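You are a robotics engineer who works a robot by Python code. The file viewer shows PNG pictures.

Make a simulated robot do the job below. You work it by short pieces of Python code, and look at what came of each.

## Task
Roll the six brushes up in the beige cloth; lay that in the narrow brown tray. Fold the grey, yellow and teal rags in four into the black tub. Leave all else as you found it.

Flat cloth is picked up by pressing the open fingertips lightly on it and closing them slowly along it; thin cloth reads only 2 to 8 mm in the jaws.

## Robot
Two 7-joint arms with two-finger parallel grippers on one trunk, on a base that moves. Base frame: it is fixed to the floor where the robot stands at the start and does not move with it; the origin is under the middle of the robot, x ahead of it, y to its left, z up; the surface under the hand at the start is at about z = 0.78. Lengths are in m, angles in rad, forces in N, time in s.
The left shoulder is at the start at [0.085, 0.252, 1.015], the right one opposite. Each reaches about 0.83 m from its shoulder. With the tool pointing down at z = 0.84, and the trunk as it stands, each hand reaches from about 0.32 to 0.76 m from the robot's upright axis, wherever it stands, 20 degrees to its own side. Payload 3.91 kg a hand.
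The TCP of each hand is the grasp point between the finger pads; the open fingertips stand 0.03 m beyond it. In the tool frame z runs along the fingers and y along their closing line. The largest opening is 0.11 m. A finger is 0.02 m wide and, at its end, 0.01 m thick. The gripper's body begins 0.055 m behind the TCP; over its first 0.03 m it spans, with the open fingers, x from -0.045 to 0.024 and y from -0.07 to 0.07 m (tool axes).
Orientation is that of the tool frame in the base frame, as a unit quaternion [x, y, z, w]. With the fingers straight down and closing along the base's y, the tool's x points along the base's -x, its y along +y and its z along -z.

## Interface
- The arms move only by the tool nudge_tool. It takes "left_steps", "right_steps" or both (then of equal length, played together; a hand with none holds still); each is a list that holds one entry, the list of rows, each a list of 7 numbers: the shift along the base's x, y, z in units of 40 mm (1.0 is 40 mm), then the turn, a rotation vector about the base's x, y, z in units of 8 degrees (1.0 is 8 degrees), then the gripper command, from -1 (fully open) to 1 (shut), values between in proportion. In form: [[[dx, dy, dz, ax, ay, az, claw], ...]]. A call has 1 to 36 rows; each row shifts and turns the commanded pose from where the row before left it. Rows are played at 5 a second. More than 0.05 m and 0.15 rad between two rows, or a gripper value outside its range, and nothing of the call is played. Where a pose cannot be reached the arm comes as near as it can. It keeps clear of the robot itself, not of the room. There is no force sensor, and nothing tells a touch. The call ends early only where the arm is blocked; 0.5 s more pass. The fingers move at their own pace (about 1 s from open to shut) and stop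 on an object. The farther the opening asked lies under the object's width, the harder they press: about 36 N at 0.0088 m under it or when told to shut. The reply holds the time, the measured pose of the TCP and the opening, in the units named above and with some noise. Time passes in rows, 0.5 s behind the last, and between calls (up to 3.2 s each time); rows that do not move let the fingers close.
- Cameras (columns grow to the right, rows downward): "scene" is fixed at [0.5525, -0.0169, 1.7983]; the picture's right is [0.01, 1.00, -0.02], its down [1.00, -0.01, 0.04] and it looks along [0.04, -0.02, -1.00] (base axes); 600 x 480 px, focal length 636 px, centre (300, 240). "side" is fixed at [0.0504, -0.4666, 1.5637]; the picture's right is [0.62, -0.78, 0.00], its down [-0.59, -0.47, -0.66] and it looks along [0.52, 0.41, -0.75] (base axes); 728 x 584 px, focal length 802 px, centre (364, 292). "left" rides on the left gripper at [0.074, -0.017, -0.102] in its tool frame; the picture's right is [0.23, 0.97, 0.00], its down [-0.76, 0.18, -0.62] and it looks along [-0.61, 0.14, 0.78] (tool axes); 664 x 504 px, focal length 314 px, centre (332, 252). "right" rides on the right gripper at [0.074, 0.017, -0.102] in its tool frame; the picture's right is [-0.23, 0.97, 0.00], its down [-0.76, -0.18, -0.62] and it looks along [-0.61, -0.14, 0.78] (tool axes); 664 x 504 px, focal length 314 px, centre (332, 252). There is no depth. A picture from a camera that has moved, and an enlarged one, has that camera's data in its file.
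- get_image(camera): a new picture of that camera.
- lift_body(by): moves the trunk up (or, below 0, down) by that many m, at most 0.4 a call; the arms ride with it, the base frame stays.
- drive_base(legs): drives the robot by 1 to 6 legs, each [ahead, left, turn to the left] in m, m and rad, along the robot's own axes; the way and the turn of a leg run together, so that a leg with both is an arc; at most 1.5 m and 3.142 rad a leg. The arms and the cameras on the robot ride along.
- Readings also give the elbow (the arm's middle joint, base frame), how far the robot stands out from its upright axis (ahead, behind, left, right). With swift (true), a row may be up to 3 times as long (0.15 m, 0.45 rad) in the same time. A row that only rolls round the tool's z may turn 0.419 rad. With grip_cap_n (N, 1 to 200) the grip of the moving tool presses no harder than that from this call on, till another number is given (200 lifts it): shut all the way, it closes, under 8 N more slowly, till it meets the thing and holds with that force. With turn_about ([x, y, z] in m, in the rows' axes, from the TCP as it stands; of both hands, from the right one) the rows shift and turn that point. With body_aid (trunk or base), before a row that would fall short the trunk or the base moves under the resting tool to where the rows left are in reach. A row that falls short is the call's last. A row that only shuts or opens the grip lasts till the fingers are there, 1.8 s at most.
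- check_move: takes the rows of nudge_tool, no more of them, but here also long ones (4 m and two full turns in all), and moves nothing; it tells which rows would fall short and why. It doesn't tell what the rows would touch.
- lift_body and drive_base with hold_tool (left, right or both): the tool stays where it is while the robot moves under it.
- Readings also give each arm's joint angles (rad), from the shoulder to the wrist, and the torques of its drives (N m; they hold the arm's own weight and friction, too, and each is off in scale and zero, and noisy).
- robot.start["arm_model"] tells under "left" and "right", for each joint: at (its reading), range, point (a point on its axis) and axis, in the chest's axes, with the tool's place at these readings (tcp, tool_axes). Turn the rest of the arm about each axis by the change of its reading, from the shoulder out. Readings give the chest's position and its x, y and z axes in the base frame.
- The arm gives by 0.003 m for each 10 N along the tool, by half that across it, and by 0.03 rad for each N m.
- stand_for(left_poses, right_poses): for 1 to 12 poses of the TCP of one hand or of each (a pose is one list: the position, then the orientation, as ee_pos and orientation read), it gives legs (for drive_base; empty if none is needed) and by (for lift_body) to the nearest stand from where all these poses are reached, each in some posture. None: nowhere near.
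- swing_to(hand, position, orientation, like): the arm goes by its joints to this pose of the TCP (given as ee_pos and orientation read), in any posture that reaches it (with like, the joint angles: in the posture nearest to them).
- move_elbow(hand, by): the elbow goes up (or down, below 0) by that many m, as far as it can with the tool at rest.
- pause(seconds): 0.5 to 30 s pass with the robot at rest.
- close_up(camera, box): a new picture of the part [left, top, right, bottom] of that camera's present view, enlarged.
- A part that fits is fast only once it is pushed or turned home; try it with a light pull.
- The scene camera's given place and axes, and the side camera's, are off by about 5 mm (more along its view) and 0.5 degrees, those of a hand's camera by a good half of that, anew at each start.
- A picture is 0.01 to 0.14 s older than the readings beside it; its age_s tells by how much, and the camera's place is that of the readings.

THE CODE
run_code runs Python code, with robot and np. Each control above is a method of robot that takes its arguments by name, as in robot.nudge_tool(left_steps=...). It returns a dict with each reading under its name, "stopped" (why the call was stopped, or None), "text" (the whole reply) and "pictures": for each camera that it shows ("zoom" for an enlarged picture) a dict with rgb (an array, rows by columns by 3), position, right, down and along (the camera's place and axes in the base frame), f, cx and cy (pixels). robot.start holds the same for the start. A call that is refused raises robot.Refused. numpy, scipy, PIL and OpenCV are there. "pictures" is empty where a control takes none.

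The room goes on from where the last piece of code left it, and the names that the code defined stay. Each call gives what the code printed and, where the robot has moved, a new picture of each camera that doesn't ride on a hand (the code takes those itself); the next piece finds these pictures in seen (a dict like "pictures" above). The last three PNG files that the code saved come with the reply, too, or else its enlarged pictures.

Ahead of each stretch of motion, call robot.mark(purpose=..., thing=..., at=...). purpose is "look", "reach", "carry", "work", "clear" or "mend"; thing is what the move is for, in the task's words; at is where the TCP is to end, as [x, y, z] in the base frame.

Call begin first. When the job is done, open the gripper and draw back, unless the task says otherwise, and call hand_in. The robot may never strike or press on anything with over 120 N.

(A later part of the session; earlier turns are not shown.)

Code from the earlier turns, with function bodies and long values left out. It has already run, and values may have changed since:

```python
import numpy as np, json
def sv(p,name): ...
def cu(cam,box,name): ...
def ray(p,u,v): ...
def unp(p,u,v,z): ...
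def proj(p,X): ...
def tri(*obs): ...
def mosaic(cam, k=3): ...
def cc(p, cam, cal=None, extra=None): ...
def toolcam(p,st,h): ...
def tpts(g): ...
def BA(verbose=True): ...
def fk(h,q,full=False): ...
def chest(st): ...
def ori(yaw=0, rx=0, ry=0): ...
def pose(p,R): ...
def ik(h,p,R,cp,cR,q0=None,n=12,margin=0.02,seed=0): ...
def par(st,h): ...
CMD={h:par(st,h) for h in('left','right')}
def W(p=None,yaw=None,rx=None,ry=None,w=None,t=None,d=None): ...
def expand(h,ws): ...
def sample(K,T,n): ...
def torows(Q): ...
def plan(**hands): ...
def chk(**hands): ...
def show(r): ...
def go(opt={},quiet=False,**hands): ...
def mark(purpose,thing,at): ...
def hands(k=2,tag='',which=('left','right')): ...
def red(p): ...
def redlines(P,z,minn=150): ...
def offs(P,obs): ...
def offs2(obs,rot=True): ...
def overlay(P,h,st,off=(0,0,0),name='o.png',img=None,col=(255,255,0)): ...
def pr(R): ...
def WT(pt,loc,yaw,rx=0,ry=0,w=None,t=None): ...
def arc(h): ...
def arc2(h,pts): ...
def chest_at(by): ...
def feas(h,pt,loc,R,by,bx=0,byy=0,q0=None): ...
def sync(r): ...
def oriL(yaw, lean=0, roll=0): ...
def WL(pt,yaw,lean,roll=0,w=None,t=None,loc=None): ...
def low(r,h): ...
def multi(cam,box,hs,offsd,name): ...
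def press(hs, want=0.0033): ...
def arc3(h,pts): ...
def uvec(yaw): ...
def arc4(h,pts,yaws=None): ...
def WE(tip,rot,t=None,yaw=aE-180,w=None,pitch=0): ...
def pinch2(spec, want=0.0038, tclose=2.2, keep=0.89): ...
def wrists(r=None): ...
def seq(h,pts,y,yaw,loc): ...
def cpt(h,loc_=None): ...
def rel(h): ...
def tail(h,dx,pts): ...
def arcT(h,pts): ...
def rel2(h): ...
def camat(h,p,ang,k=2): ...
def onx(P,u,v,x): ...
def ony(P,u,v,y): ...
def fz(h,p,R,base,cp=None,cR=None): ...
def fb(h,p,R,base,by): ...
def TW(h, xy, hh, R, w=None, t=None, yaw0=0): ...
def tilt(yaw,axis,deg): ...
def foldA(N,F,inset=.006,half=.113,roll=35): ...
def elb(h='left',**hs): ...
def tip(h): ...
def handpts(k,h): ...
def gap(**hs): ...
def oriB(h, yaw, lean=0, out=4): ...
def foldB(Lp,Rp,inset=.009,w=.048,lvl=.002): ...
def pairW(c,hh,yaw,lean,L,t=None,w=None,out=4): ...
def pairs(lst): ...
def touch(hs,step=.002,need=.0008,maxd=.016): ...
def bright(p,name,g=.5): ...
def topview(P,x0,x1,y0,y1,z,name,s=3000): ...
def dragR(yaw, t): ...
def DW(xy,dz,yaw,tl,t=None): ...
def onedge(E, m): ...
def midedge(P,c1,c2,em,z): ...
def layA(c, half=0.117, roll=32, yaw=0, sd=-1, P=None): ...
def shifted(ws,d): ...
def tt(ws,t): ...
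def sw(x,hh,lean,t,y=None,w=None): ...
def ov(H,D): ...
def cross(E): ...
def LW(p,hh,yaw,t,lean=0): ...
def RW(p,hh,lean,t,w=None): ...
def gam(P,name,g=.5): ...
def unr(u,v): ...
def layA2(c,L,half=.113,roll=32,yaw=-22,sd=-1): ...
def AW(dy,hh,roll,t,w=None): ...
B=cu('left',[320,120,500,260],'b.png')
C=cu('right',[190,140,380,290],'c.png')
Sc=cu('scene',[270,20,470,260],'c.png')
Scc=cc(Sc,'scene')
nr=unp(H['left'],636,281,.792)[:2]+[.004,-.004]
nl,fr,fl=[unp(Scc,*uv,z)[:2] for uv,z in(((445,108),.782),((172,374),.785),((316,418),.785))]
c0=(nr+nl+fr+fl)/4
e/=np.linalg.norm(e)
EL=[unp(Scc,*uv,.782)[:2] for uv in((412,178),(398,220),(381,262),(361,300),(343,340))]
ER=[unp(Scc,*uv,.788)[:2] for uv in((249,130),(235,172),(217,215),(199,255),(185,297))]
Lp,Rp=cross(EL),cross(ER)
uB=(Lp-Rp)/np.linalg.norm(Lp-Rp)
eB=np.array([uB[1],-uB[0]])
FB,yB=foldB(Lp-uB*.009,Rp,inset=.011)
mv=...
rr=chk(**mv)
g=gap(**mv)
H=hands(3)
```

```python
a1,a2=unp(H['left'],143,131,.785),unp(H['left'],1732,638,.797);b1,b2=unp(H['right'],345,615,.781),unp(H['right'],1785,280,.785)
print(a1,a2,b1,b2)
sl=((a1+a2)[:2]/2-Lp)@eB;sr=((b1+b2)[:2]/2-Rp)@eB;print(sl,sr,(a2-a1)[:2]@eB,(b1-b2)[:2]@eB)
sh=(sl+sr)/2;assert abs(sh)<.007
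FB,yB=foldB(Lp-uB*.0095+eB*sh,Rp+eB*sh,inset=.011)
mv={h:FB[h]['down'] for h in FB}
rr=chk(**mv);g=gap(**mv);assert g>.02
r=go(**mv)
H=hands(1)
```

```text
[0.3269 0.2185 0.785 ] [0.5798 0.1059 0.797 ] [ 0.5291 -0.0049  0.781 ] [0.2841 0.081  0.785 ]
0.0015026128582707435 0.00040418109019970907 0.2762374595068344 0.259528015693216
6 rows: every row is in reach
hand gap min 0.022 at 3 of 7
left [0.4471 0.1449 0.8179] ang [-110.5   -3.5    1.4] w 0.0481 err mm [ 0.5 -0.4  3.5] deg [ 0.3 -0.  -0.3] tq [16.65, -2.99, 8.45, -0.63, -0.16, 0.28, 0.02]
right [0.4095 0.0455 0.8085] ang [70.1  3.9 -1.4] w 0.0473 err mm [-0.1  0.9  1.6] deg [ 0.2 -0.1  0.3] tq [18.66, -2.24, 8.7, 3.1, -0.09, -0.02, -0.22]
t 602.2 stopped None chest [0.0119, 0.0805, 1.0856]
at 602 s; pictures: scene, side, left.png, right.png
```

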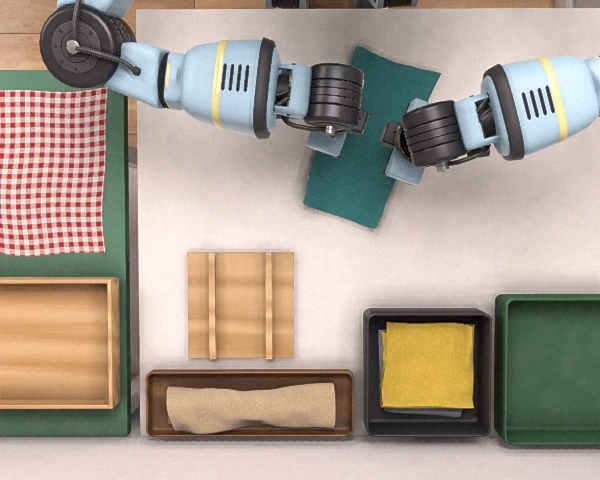

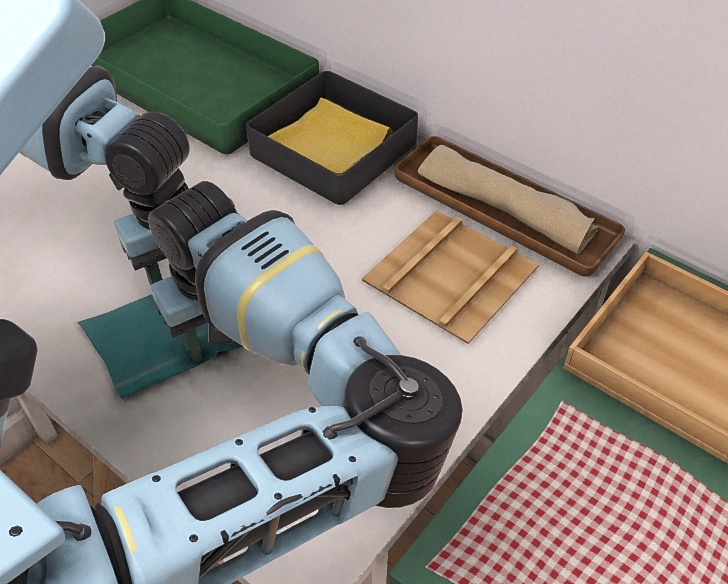

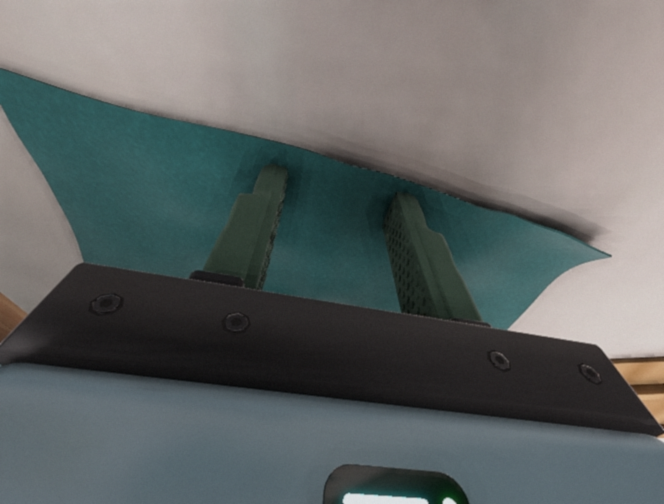

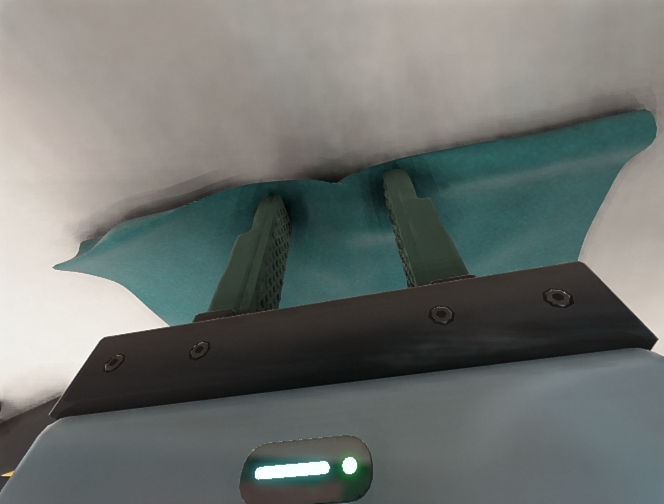

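```python
mark('work','teal rag',CMD['left'][:3])
ws={h:[W(d=[0,0,-dz],w=CMD[h][6]*.92,t=.3),W(w=0,t=2.2),W(d=[0,0,.0055],t=.7)] for h,dz in(('left',.0006),('right',.003))}
rr=chk(**ws);assert 'every row' in rr['text']
r=go(**ws)
H=hands(2)
```

```text
16 rows: every row is in reach
left [0.447  0.1456 0.8193] ang [-110.5   -3.7    1.6] w 0.0024 err mm [ 0.4  0.3 -0. ] deg [ 0.1  0.2 -0.3] tq [20.1, -1.65, 10.39, -0.16, 0.0, 0.0, -0.03]
right [0.4098 0.0453 0.8096] ang [70.2  4.  -1.1] w 0.0043 err mm [0.2 0.7 0.2] deg [0.2 0.2 0.4] tq [19.06, -1.6, 9.49, 2.31, -0.06, 0.03, -0.13]
t 617.0 stopped None chest [0.0123, 0.0804, 1.0861]
at 617 s; pictures: scene, side, left.png, right.png
```

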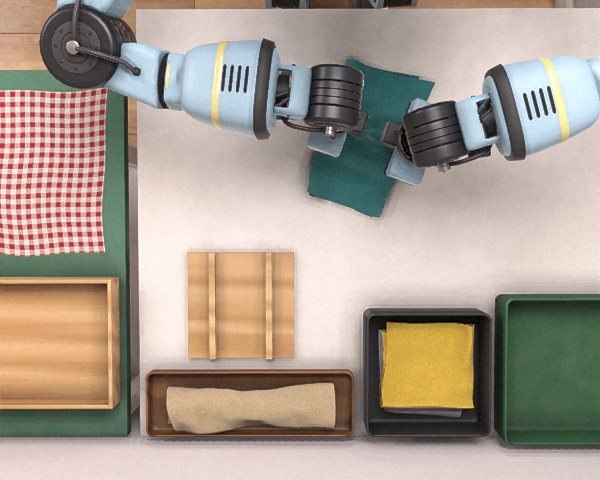

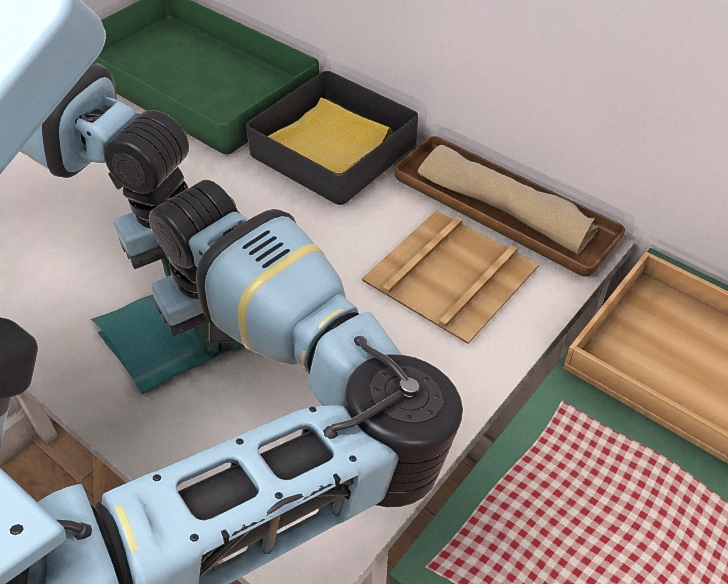

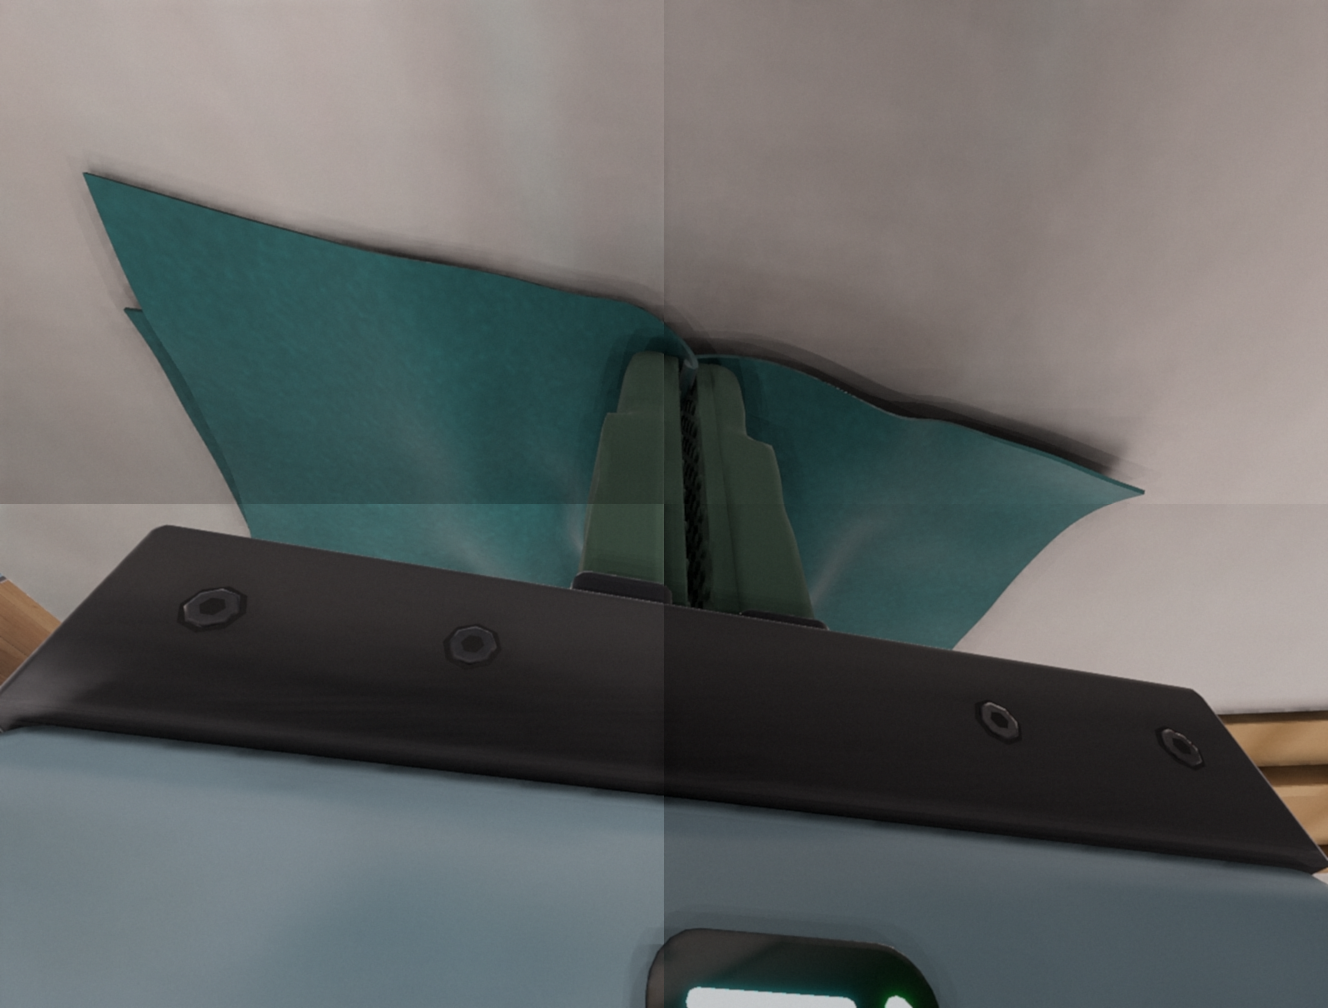

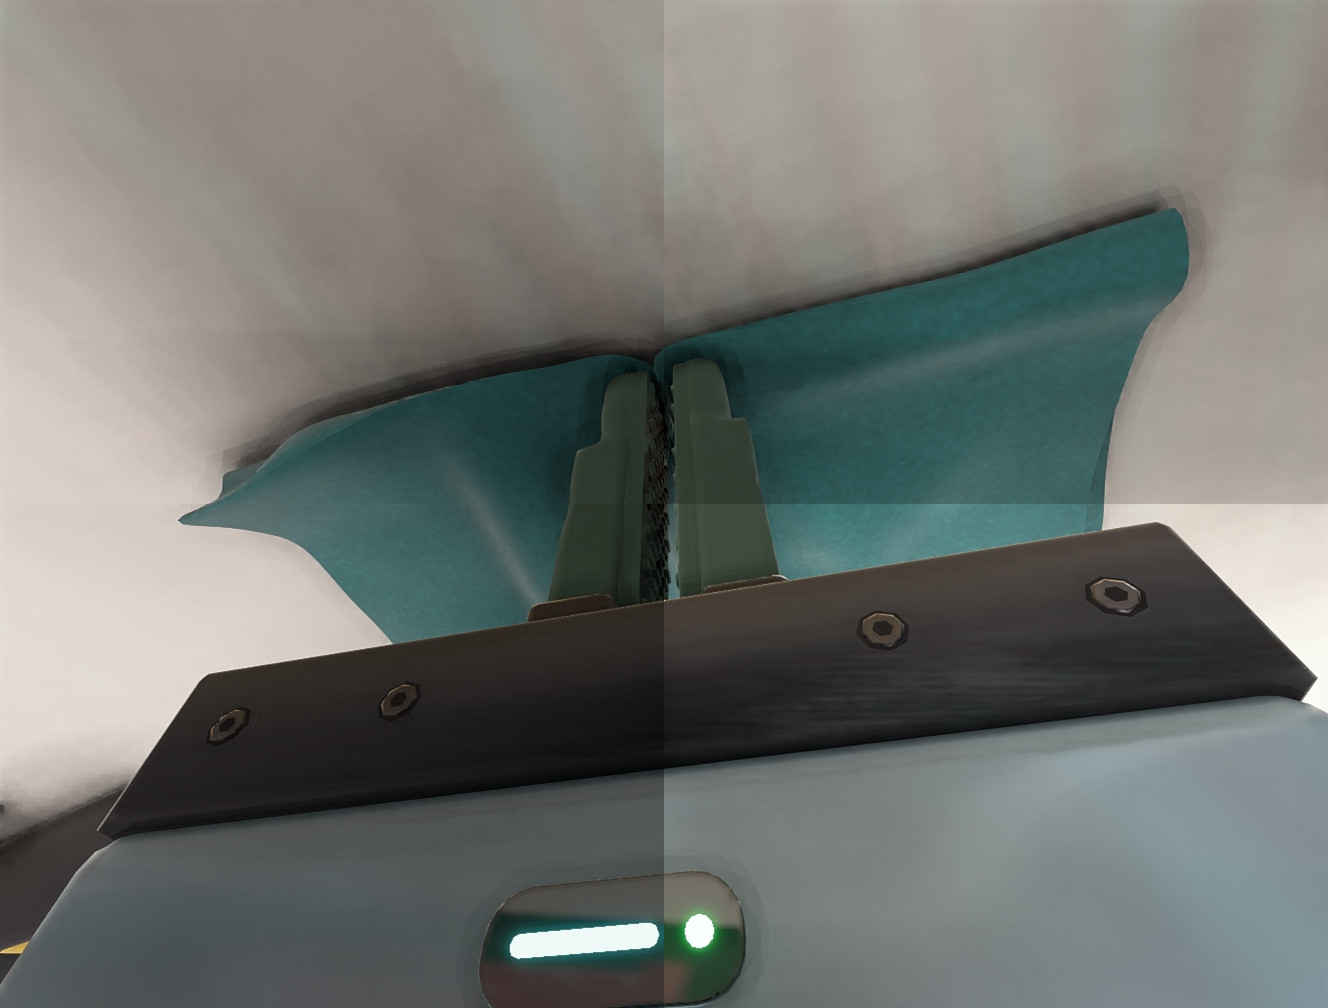

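```python
tl,tr_=tip('left'),tip('right');LB=np.linalg.norm((tl-tr_)[:2]);cB=(tl+tr_)[:2]/2;print(LB,cB,yB)
HB0=H
mark('carry','teal rag',CMD['left'][:3]+[0,0,.03])
r=go(**pairs([pairW(cB,.032,yB,0,LB,t=1.0)]))
H=hands(2,which=('left',));B=cu('left',[270,120,420,240],'b.png');gam(B,'b.png',.6);A=cu('side',[80,260,280,420],'a.png')
```

```text
0.10309000019718308 [0.4281 0.095 ] -20.158908647137366
left [0.4465 0.1458 0.8474] ang [-110.5   -3.7    1.6] w 0.0024 err mm [-0.1  0.5  0.5] deg [ 0.1  0.2 -0.3] tq [19.92, -1.85, 10.35, -0.61, -0.07, 0.07, -0.02]
right [0.4105 0.045  0.84  ] ang [70.2  4.  -1.1] w 0.0043 err mm [0.9 0.4 0.6] deg [0.2 0.2 0.4] tq [19.3, -2.36, 9.12, 1.34, 0.05, 0.05, -0.18]
t 618.3 stopped None chest [0.0122, 0.0804, 1.0865]
at 618 s; pictures: scene, side, left.png, b.png, a.png
```

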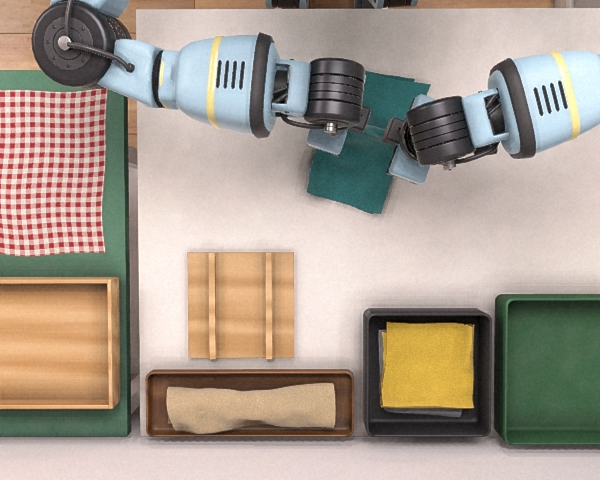

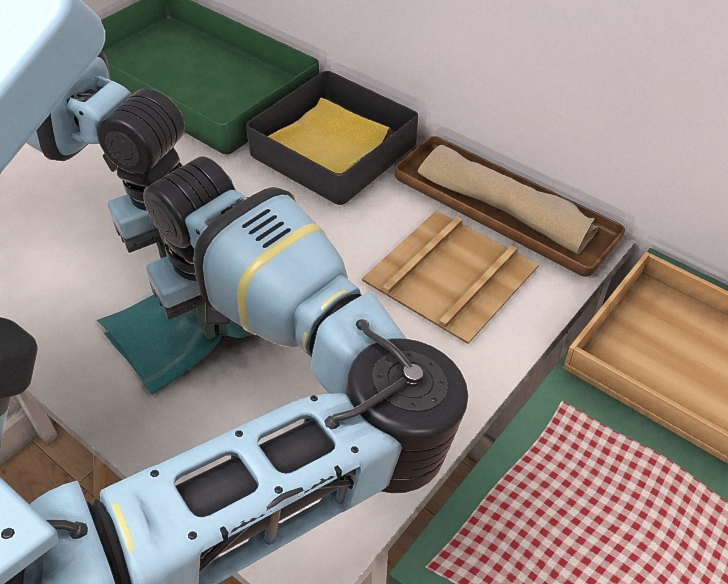

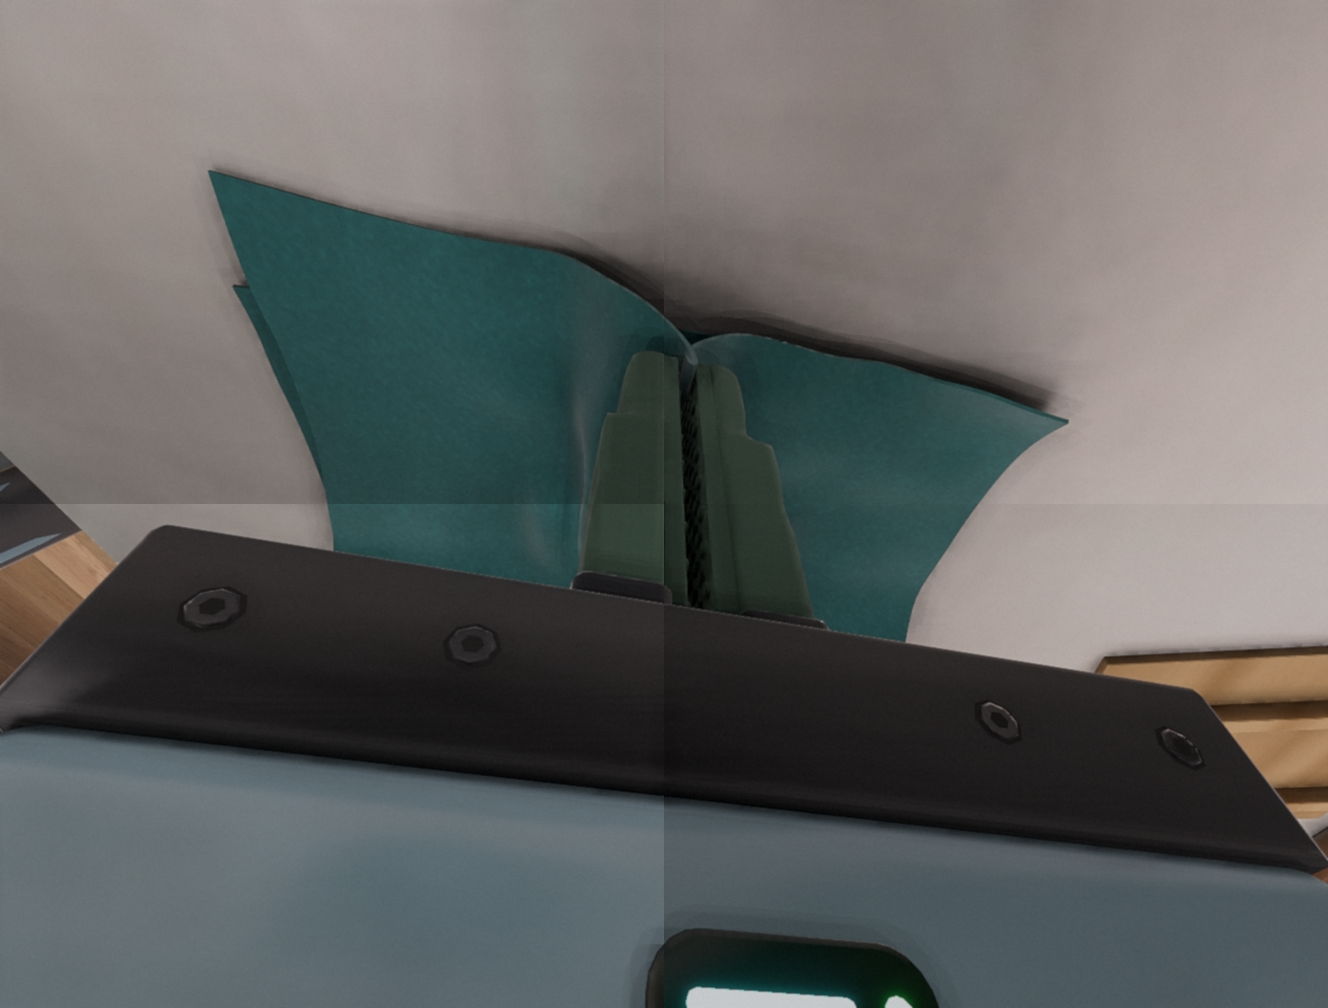

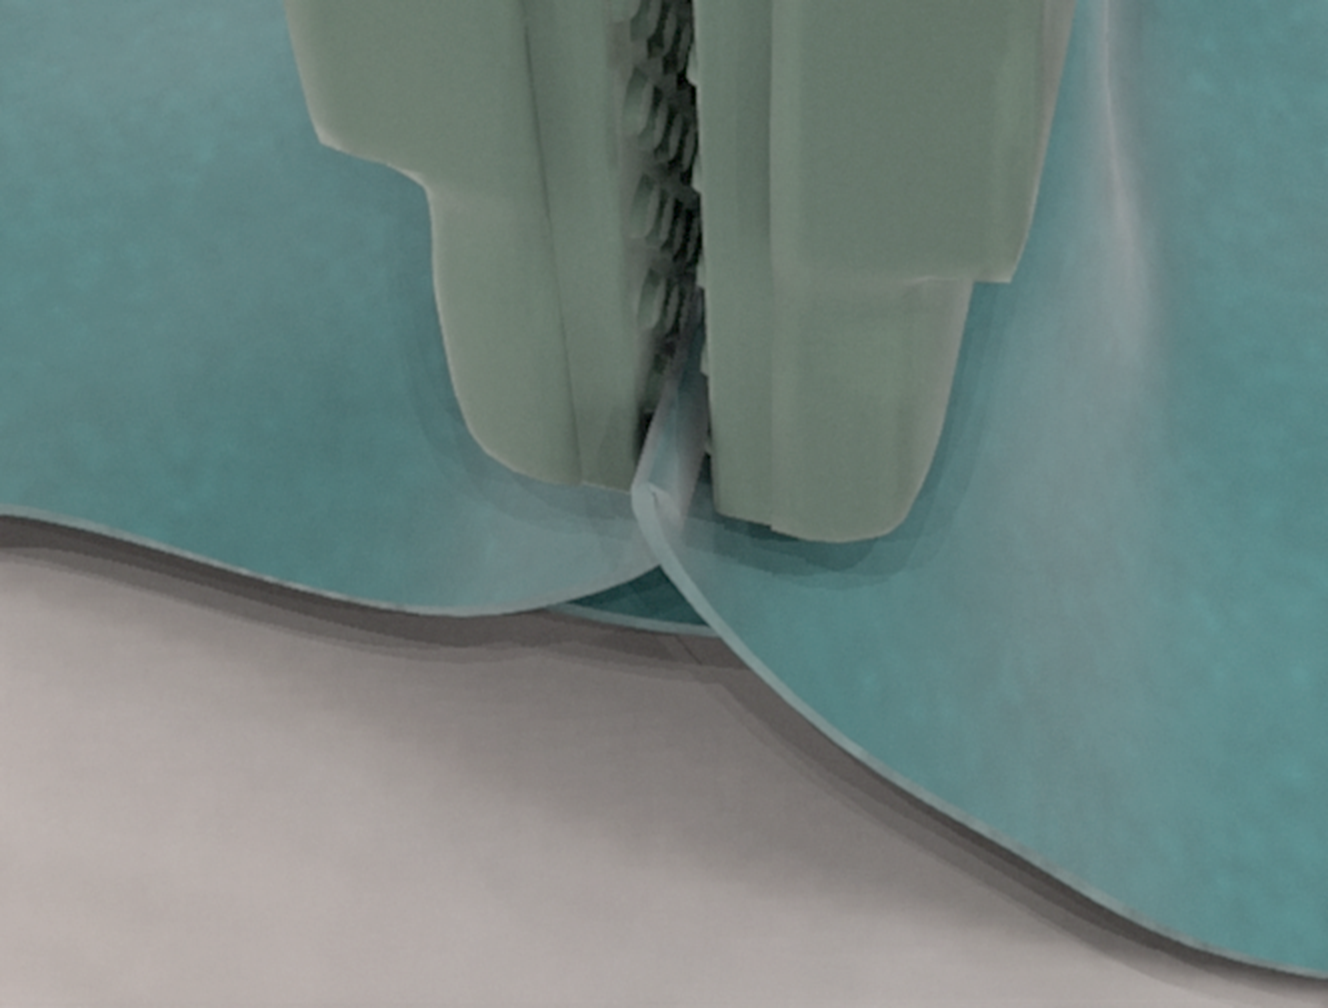

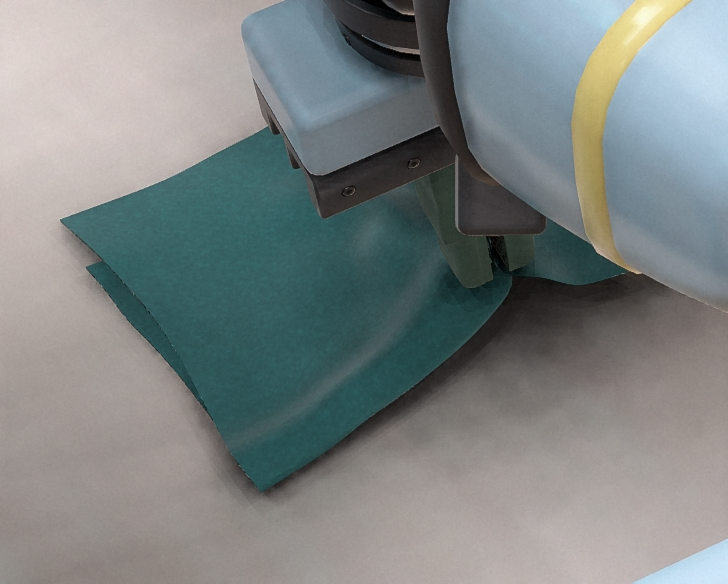

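```python
for z in(.783,.785,.787):
    p=unp(B,*unr(640,628),z);print(p.round(4),'from left tip along u',((p[:2]-tip('left')[:2])@uB).round(4),'along e',((p[:2]-tip('left')[:2])@eB).round(4))
for nm,P,uv in(('A now',H['left'],(234,286)),('B now',H['left'],(209,171)),('A pinch',HB0['left'],(125,308)),('B pinch',HB0['left'],(84,173))):
    p=unp(P,*uv,.785);print(nm,p.round(4),((p[:2]-tip('left')[:2])@uB).round(4),((p[:2]-tip('left')[:2])@eB).round(4))
print('B before',((a1[:2]-tip('left')[:2])@uB).round(4),((a1[:2]-tip('left')[:2])@eB).round(4))
```

```text
[0.4534 0.1447 0.783 ] from left tip along u 0.0039 along e 0.0066
[0.4535 0.1457 0.785 ] from left tip along u 0.0049 along e 0.0063
[0.4536 0.1468 0.787 ] from left tip along u 0.0059 along e 0.0061
A now [0.3337 0.1728 0.785 ] -0.011 -0.1155
B now [0.3443 0.1995 0.785 ] 0.0176 -0.1147
A pinch [0.3285 0.18   0.785 ] -0.006 -0.1228
B pinch [0.3401 0.2065 0.785 ] 0.0228 -0.121
B before 0.0295 -0.1376
at 618 s; pictures: none, as the robot has not moved
```

```python
pl=cB+uB*LB/2;pr2=cB-uB*LB/2
def BL(p,hh,out,t,w=None):return TW('left',p,hh,oriB('left',yB,0,out),t=t,w=w,yaw0=-110)
def BR(p,hh,out,t,w=None):return TW('right',p,hh,oriB('right',yB,0,out),t=t,w=w,yaw0=70)
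pl2=pl-uB*.010
m1={'left':[BL(pl,.008,4,.7),BL(pl,.0012,4,.5),BL(pl,.0012,4,1.6,w=.046),BL(pl-uB*.001,.012,3.5,.5,w=.048),BL(pl2,.011,1.5,.6),BL(pl2,0,1.5,.7)],
    'right':[BR(pr2,.008,5,.7),BR(pr2,.004,6,.5),BR(pr2,.004,8,1.6),BR(pr2,.004,8,.5),BR(pr2,.004,8,.6),BR(pr2,.004,8,.7)]}
rr=chk(**m1);g=gap(**m1)
```

```text
23 rows: every row is in reach
hand gap min 0.017 at 23 of 24
at 618 s; pictures: scene, side
```

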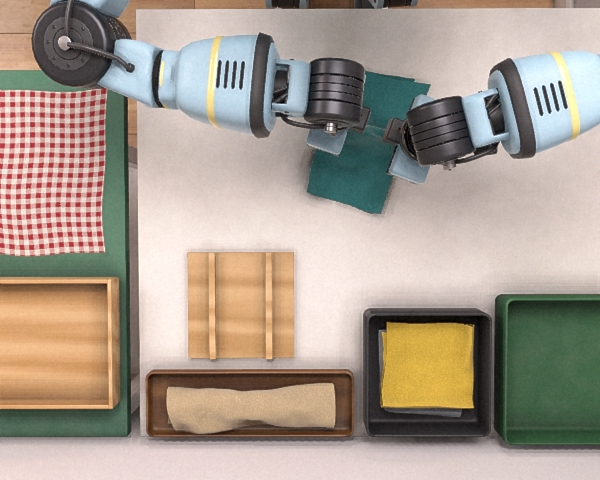

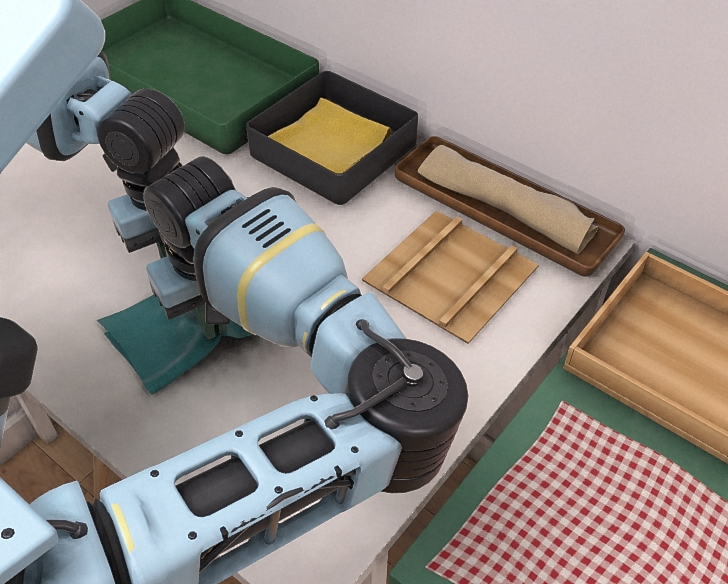

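```python
mark('mend','teal rag',m1['left'][-1]['p'])
r=go(**{h:m1[h][:4] for h in m1})
H=hands(2,which=('left',));A=cu('side',[80,260,280,420],'a.png')
```

```text
left [0.4464 0.1443 0.827 ] ang [-110.5   -3.2    1.1] w 0.0505 err mm [0.3 0.2 0.1] deg [ 0.1 -0.1 -0.3] tq [19.51, -1.66, 10.36, -0.4, -0.04, 0.06, -0.03]
right [0.4086 0.043  0.8122] ang [69.9  7.7 -2.6] w 0.0043 err mm [-0.3  0.3  1. ] deg [0.2 0.1 0.3] tq [18.39, -1.19, 9.29, 2.58, -0.12, 0.17, -0.28]
t 622.0 stopped None chest [0.0122, 0.0805, 1.0865]
at 622 s; pictures: scene, side, left.png, a.png
```

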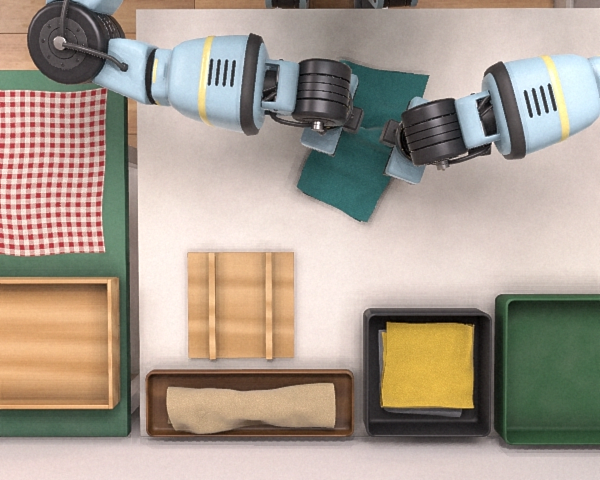

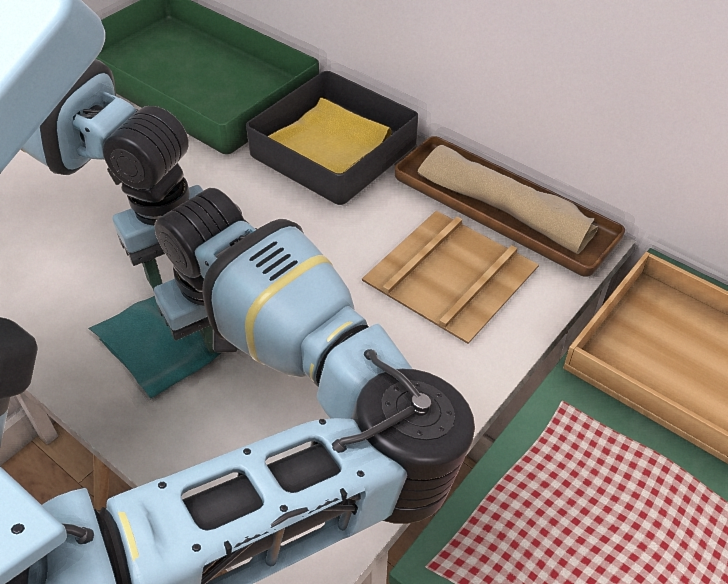

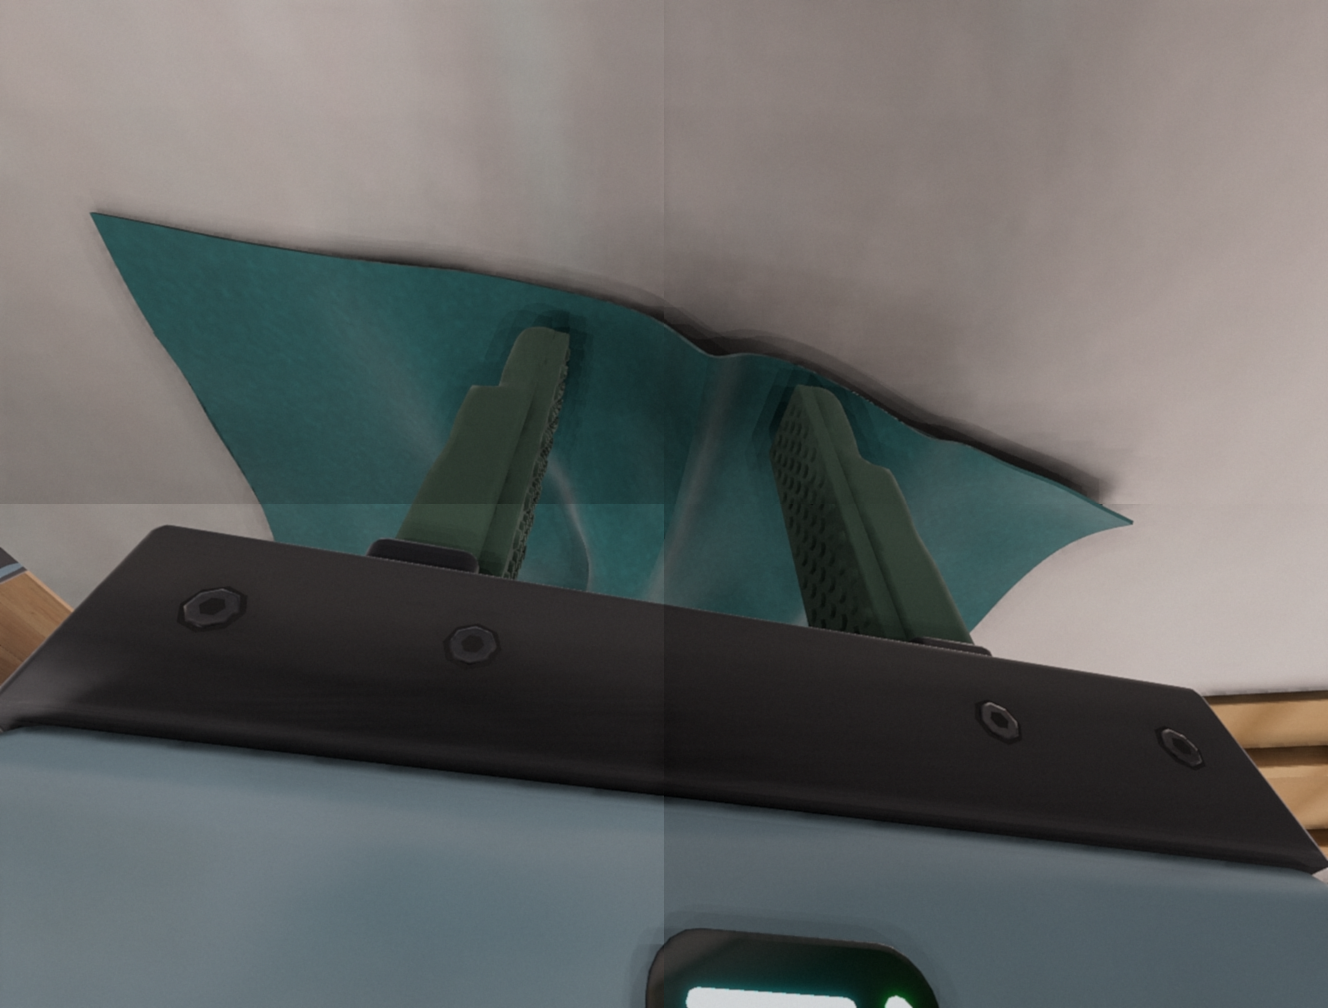

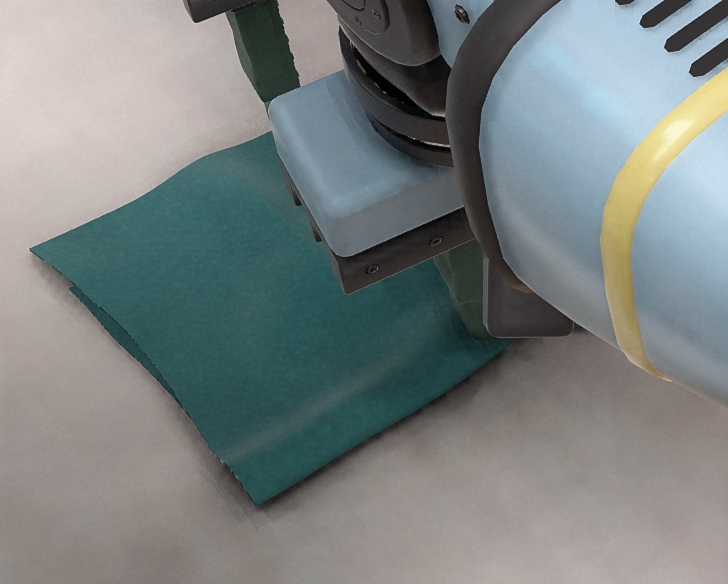

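```python
for uv in((480,273),(560,290),(640,312),(790,366),(850,390),(900,420)):
    p=unp(H['left'],*uv,.7865);print(uv,'u',((p[:2]-pl)@uB).round(4),'e',((p[:2]-pl)@eB).round(4))
for uv in((91,213),(1132,521)):
    p=unp(H['left'],*uv,.785 if uv[0]<500 else .797);print(uv,'u',((p[:2]-pl)@uB).round(4),'e',((p[:2]-pl)@eB).round(4))
pl2=pl-uB*.014
m2={'left':[BL(pl2,.011,1.5,.7),BL(pl2,0,1.5,.7)],'right':[BR(pr2,.0045,10,.7),BR(pr2,.0045,10,.7)]}
rr=chk(**m2);g=gap(**m2)
ov({'left':H['left']},{'left':{'down':m2['left']}})
```

```text
(480, 273) u 0.0169 e -0.0465
(560, 290) u 0.017 e -0.0287
(640, 312) u 0.016 e -0.01
(790, 366) u 0.0106 e 0.0287
(850, 390) u 0.0077 e 0.0458
(900, 420) u 0.0022 e 0.0622
(91, 213) u 0.0105 e -0.1286
(1132, 521) u -0.0078 e 0.1333
7 rows: every row is in reach
hand gap min 0.017 at 7 of 8
at 622 s; pictures: scene, side, left.png
```

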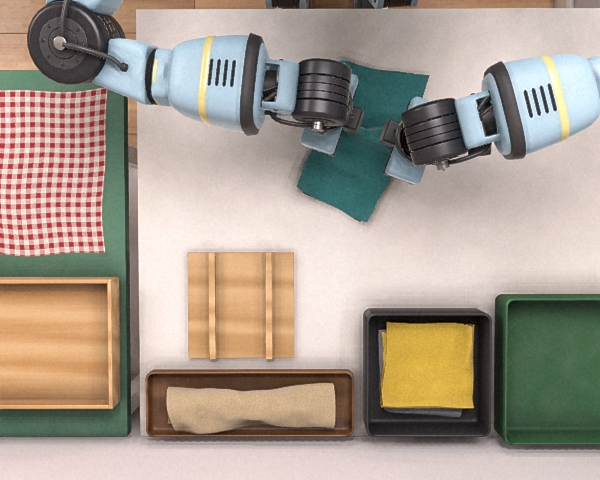

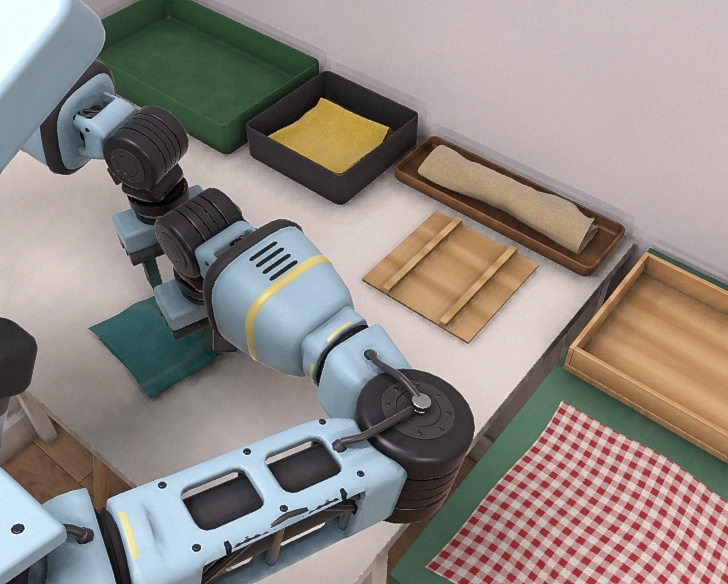

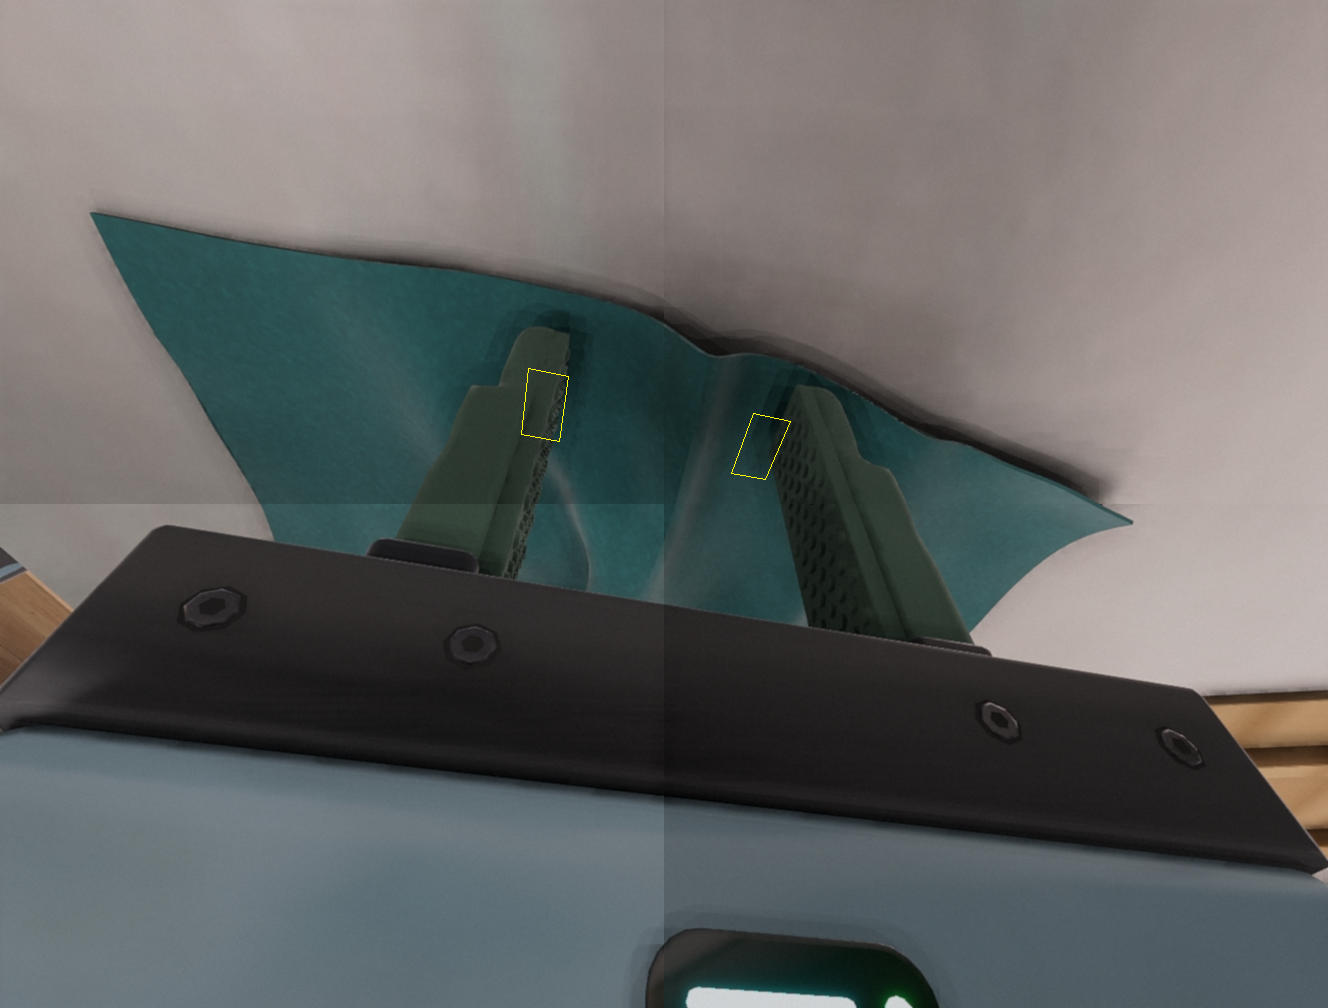

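```python
r=go(**m2)
dz=.0042-(r['left_ee_pos'][2]-CMD['left'][2]);print(dz);assert -.001<dz<.003
r=go(left=[W(d=[0,0,-dz],w=CMD['left'][6]*.92,t=.3),W(w=0,t=2.2),W(d=[0,0,.0055],t=.7)])
H=hands(2,which=('left',));A=cu('side',[80,260,280,420],'a.png')
```

```text
left [0.4415 0.131  0.8177] ang [-110.5   -1.2    0.4] w 0.0475 err mm [0.2 0.1 2.7] deg [ 0.2 -0.1 -0.4] tq [18.29, -3.1, 8.66, -0.19, -0.18, 0.32, 0.03]
right [0.4083 0.0419 0.8124] ang [69.9  9.4 -3.2] w 0.0043 err mm [-0.2  0.2  0.9] deg [0.  0.2 0.3] tq [18.17, -1.78, 8.85, 2.18, -0.05, 0.14, -0.24]
t 623.8 stopped None chest [0.0119, 0.0805, 1.0866]
0.001489719749266723
left [0.4418 0.1318 0.8192] ang [-110.4   -1.4    0.7] w 0.007 err mm [0.5 0.9 0.2] deg [-0.   0.1 -0.2] tq [19.47, -1.72, 10.24, -0.51, -0.03, -0.06, -0.02]
right [0.4084 0.0421 0.8125] ang [69.9  9.5 -3.2] w 0.0043 err mm [-0.1  0.4  1. ] deg [0.1 0.2 0.3] tq [18.4, -0.87, 8.74, 2.0, -0.2, 0.13, -0.14]
t 628.7 stopped None chest [0.0122, 0.0805, 1.0865]
at 629 s; pictures: scene, side, left.png, a.png
```

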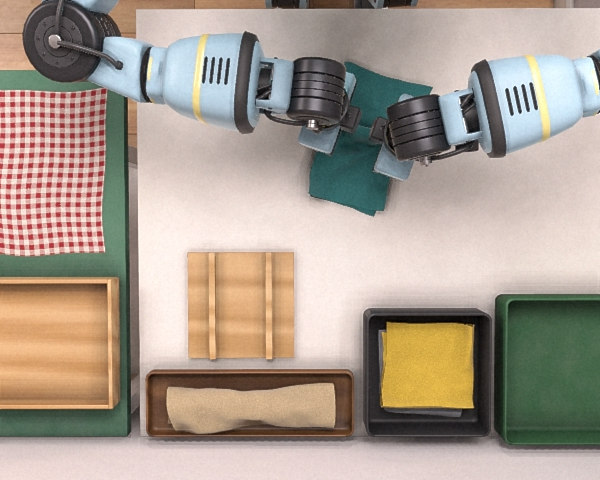

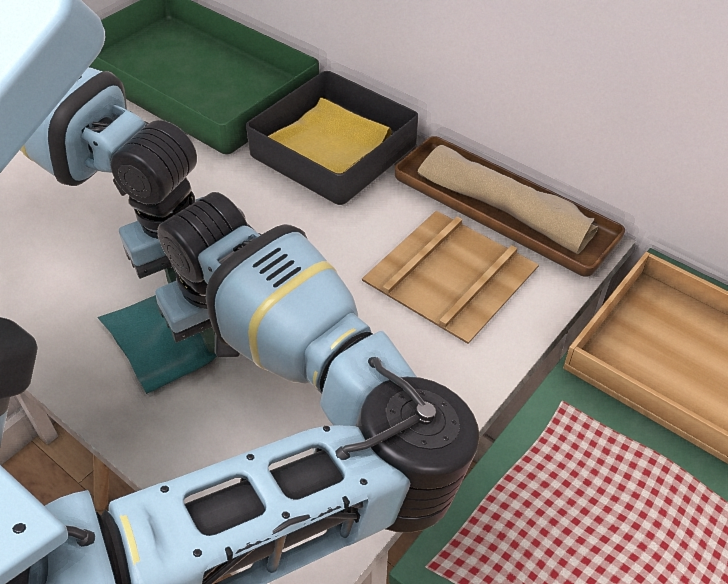

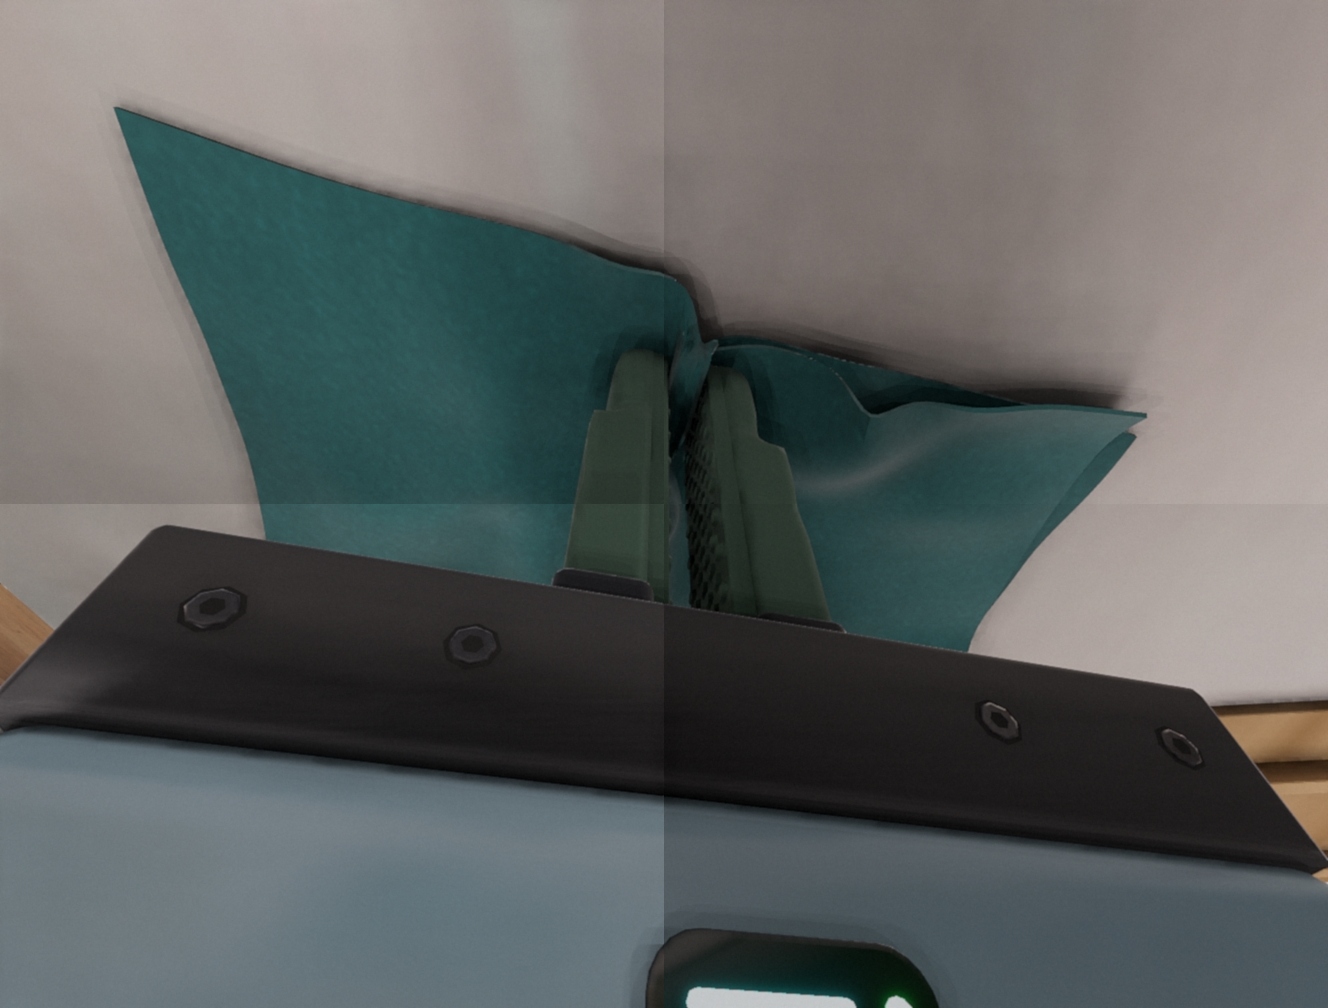

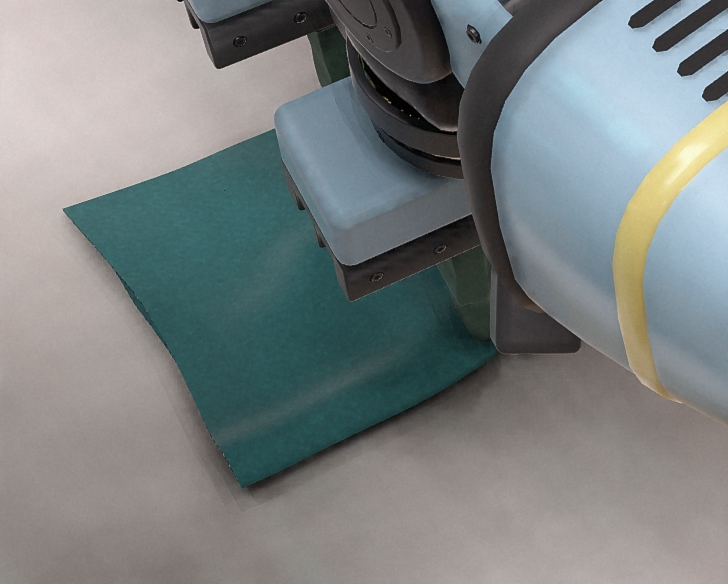

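```python
tl,tr_=tip('left'),tip('right');LB=np.linalg.norm((tl-tr_)[:2]);cB=(tl+tr_)[:2]/2;print(LB,cB,yB)
OUT=6
mv=pairs([pairW(cB,.04,yB,0,LB,t=1.2,out=OUT)]);rr=chk(**mv);g=gap(**mv);assert g>.012
mark('carry','teal rag',mv['left'][-1]['p'])
r=go(**mv)
H=hands(2,which=('left',));B=cu('left',[270,110,420,230],'b.png');gam(B,'b.png',.6)
```

```text
0.08909000019718312 [0.4257 0.0884] -20.158908647137366
6 rows: every row is in reach
hand gap min 0.017 at 0 of 7
left [0.4421 0.1332 0.8549] ang [-110.6   -5.2    1.9] w 0.007 err mm [-0.   0.   0.1] deg [ 0.4 -0.2 -0.4] tq [20.18, -2.45, 10.42, -0.76, 0.02, -0.03, 0.01]
right [0.4092 0.0441 0.8485] ang [70.   5.8 -2.3] w 0.0043 err mm [-0.1  0.5  1.2] deg [ 0.1 -0.2  0.2] tq [18.82, -1.48, 9.08, 1.39, -0.04, -0.01, -0.17]
t 630.4 stopped None chest [0.0122, 0.0804, 1.0866]
at 630 s; pictures: scene, side, left.png, b.png
```

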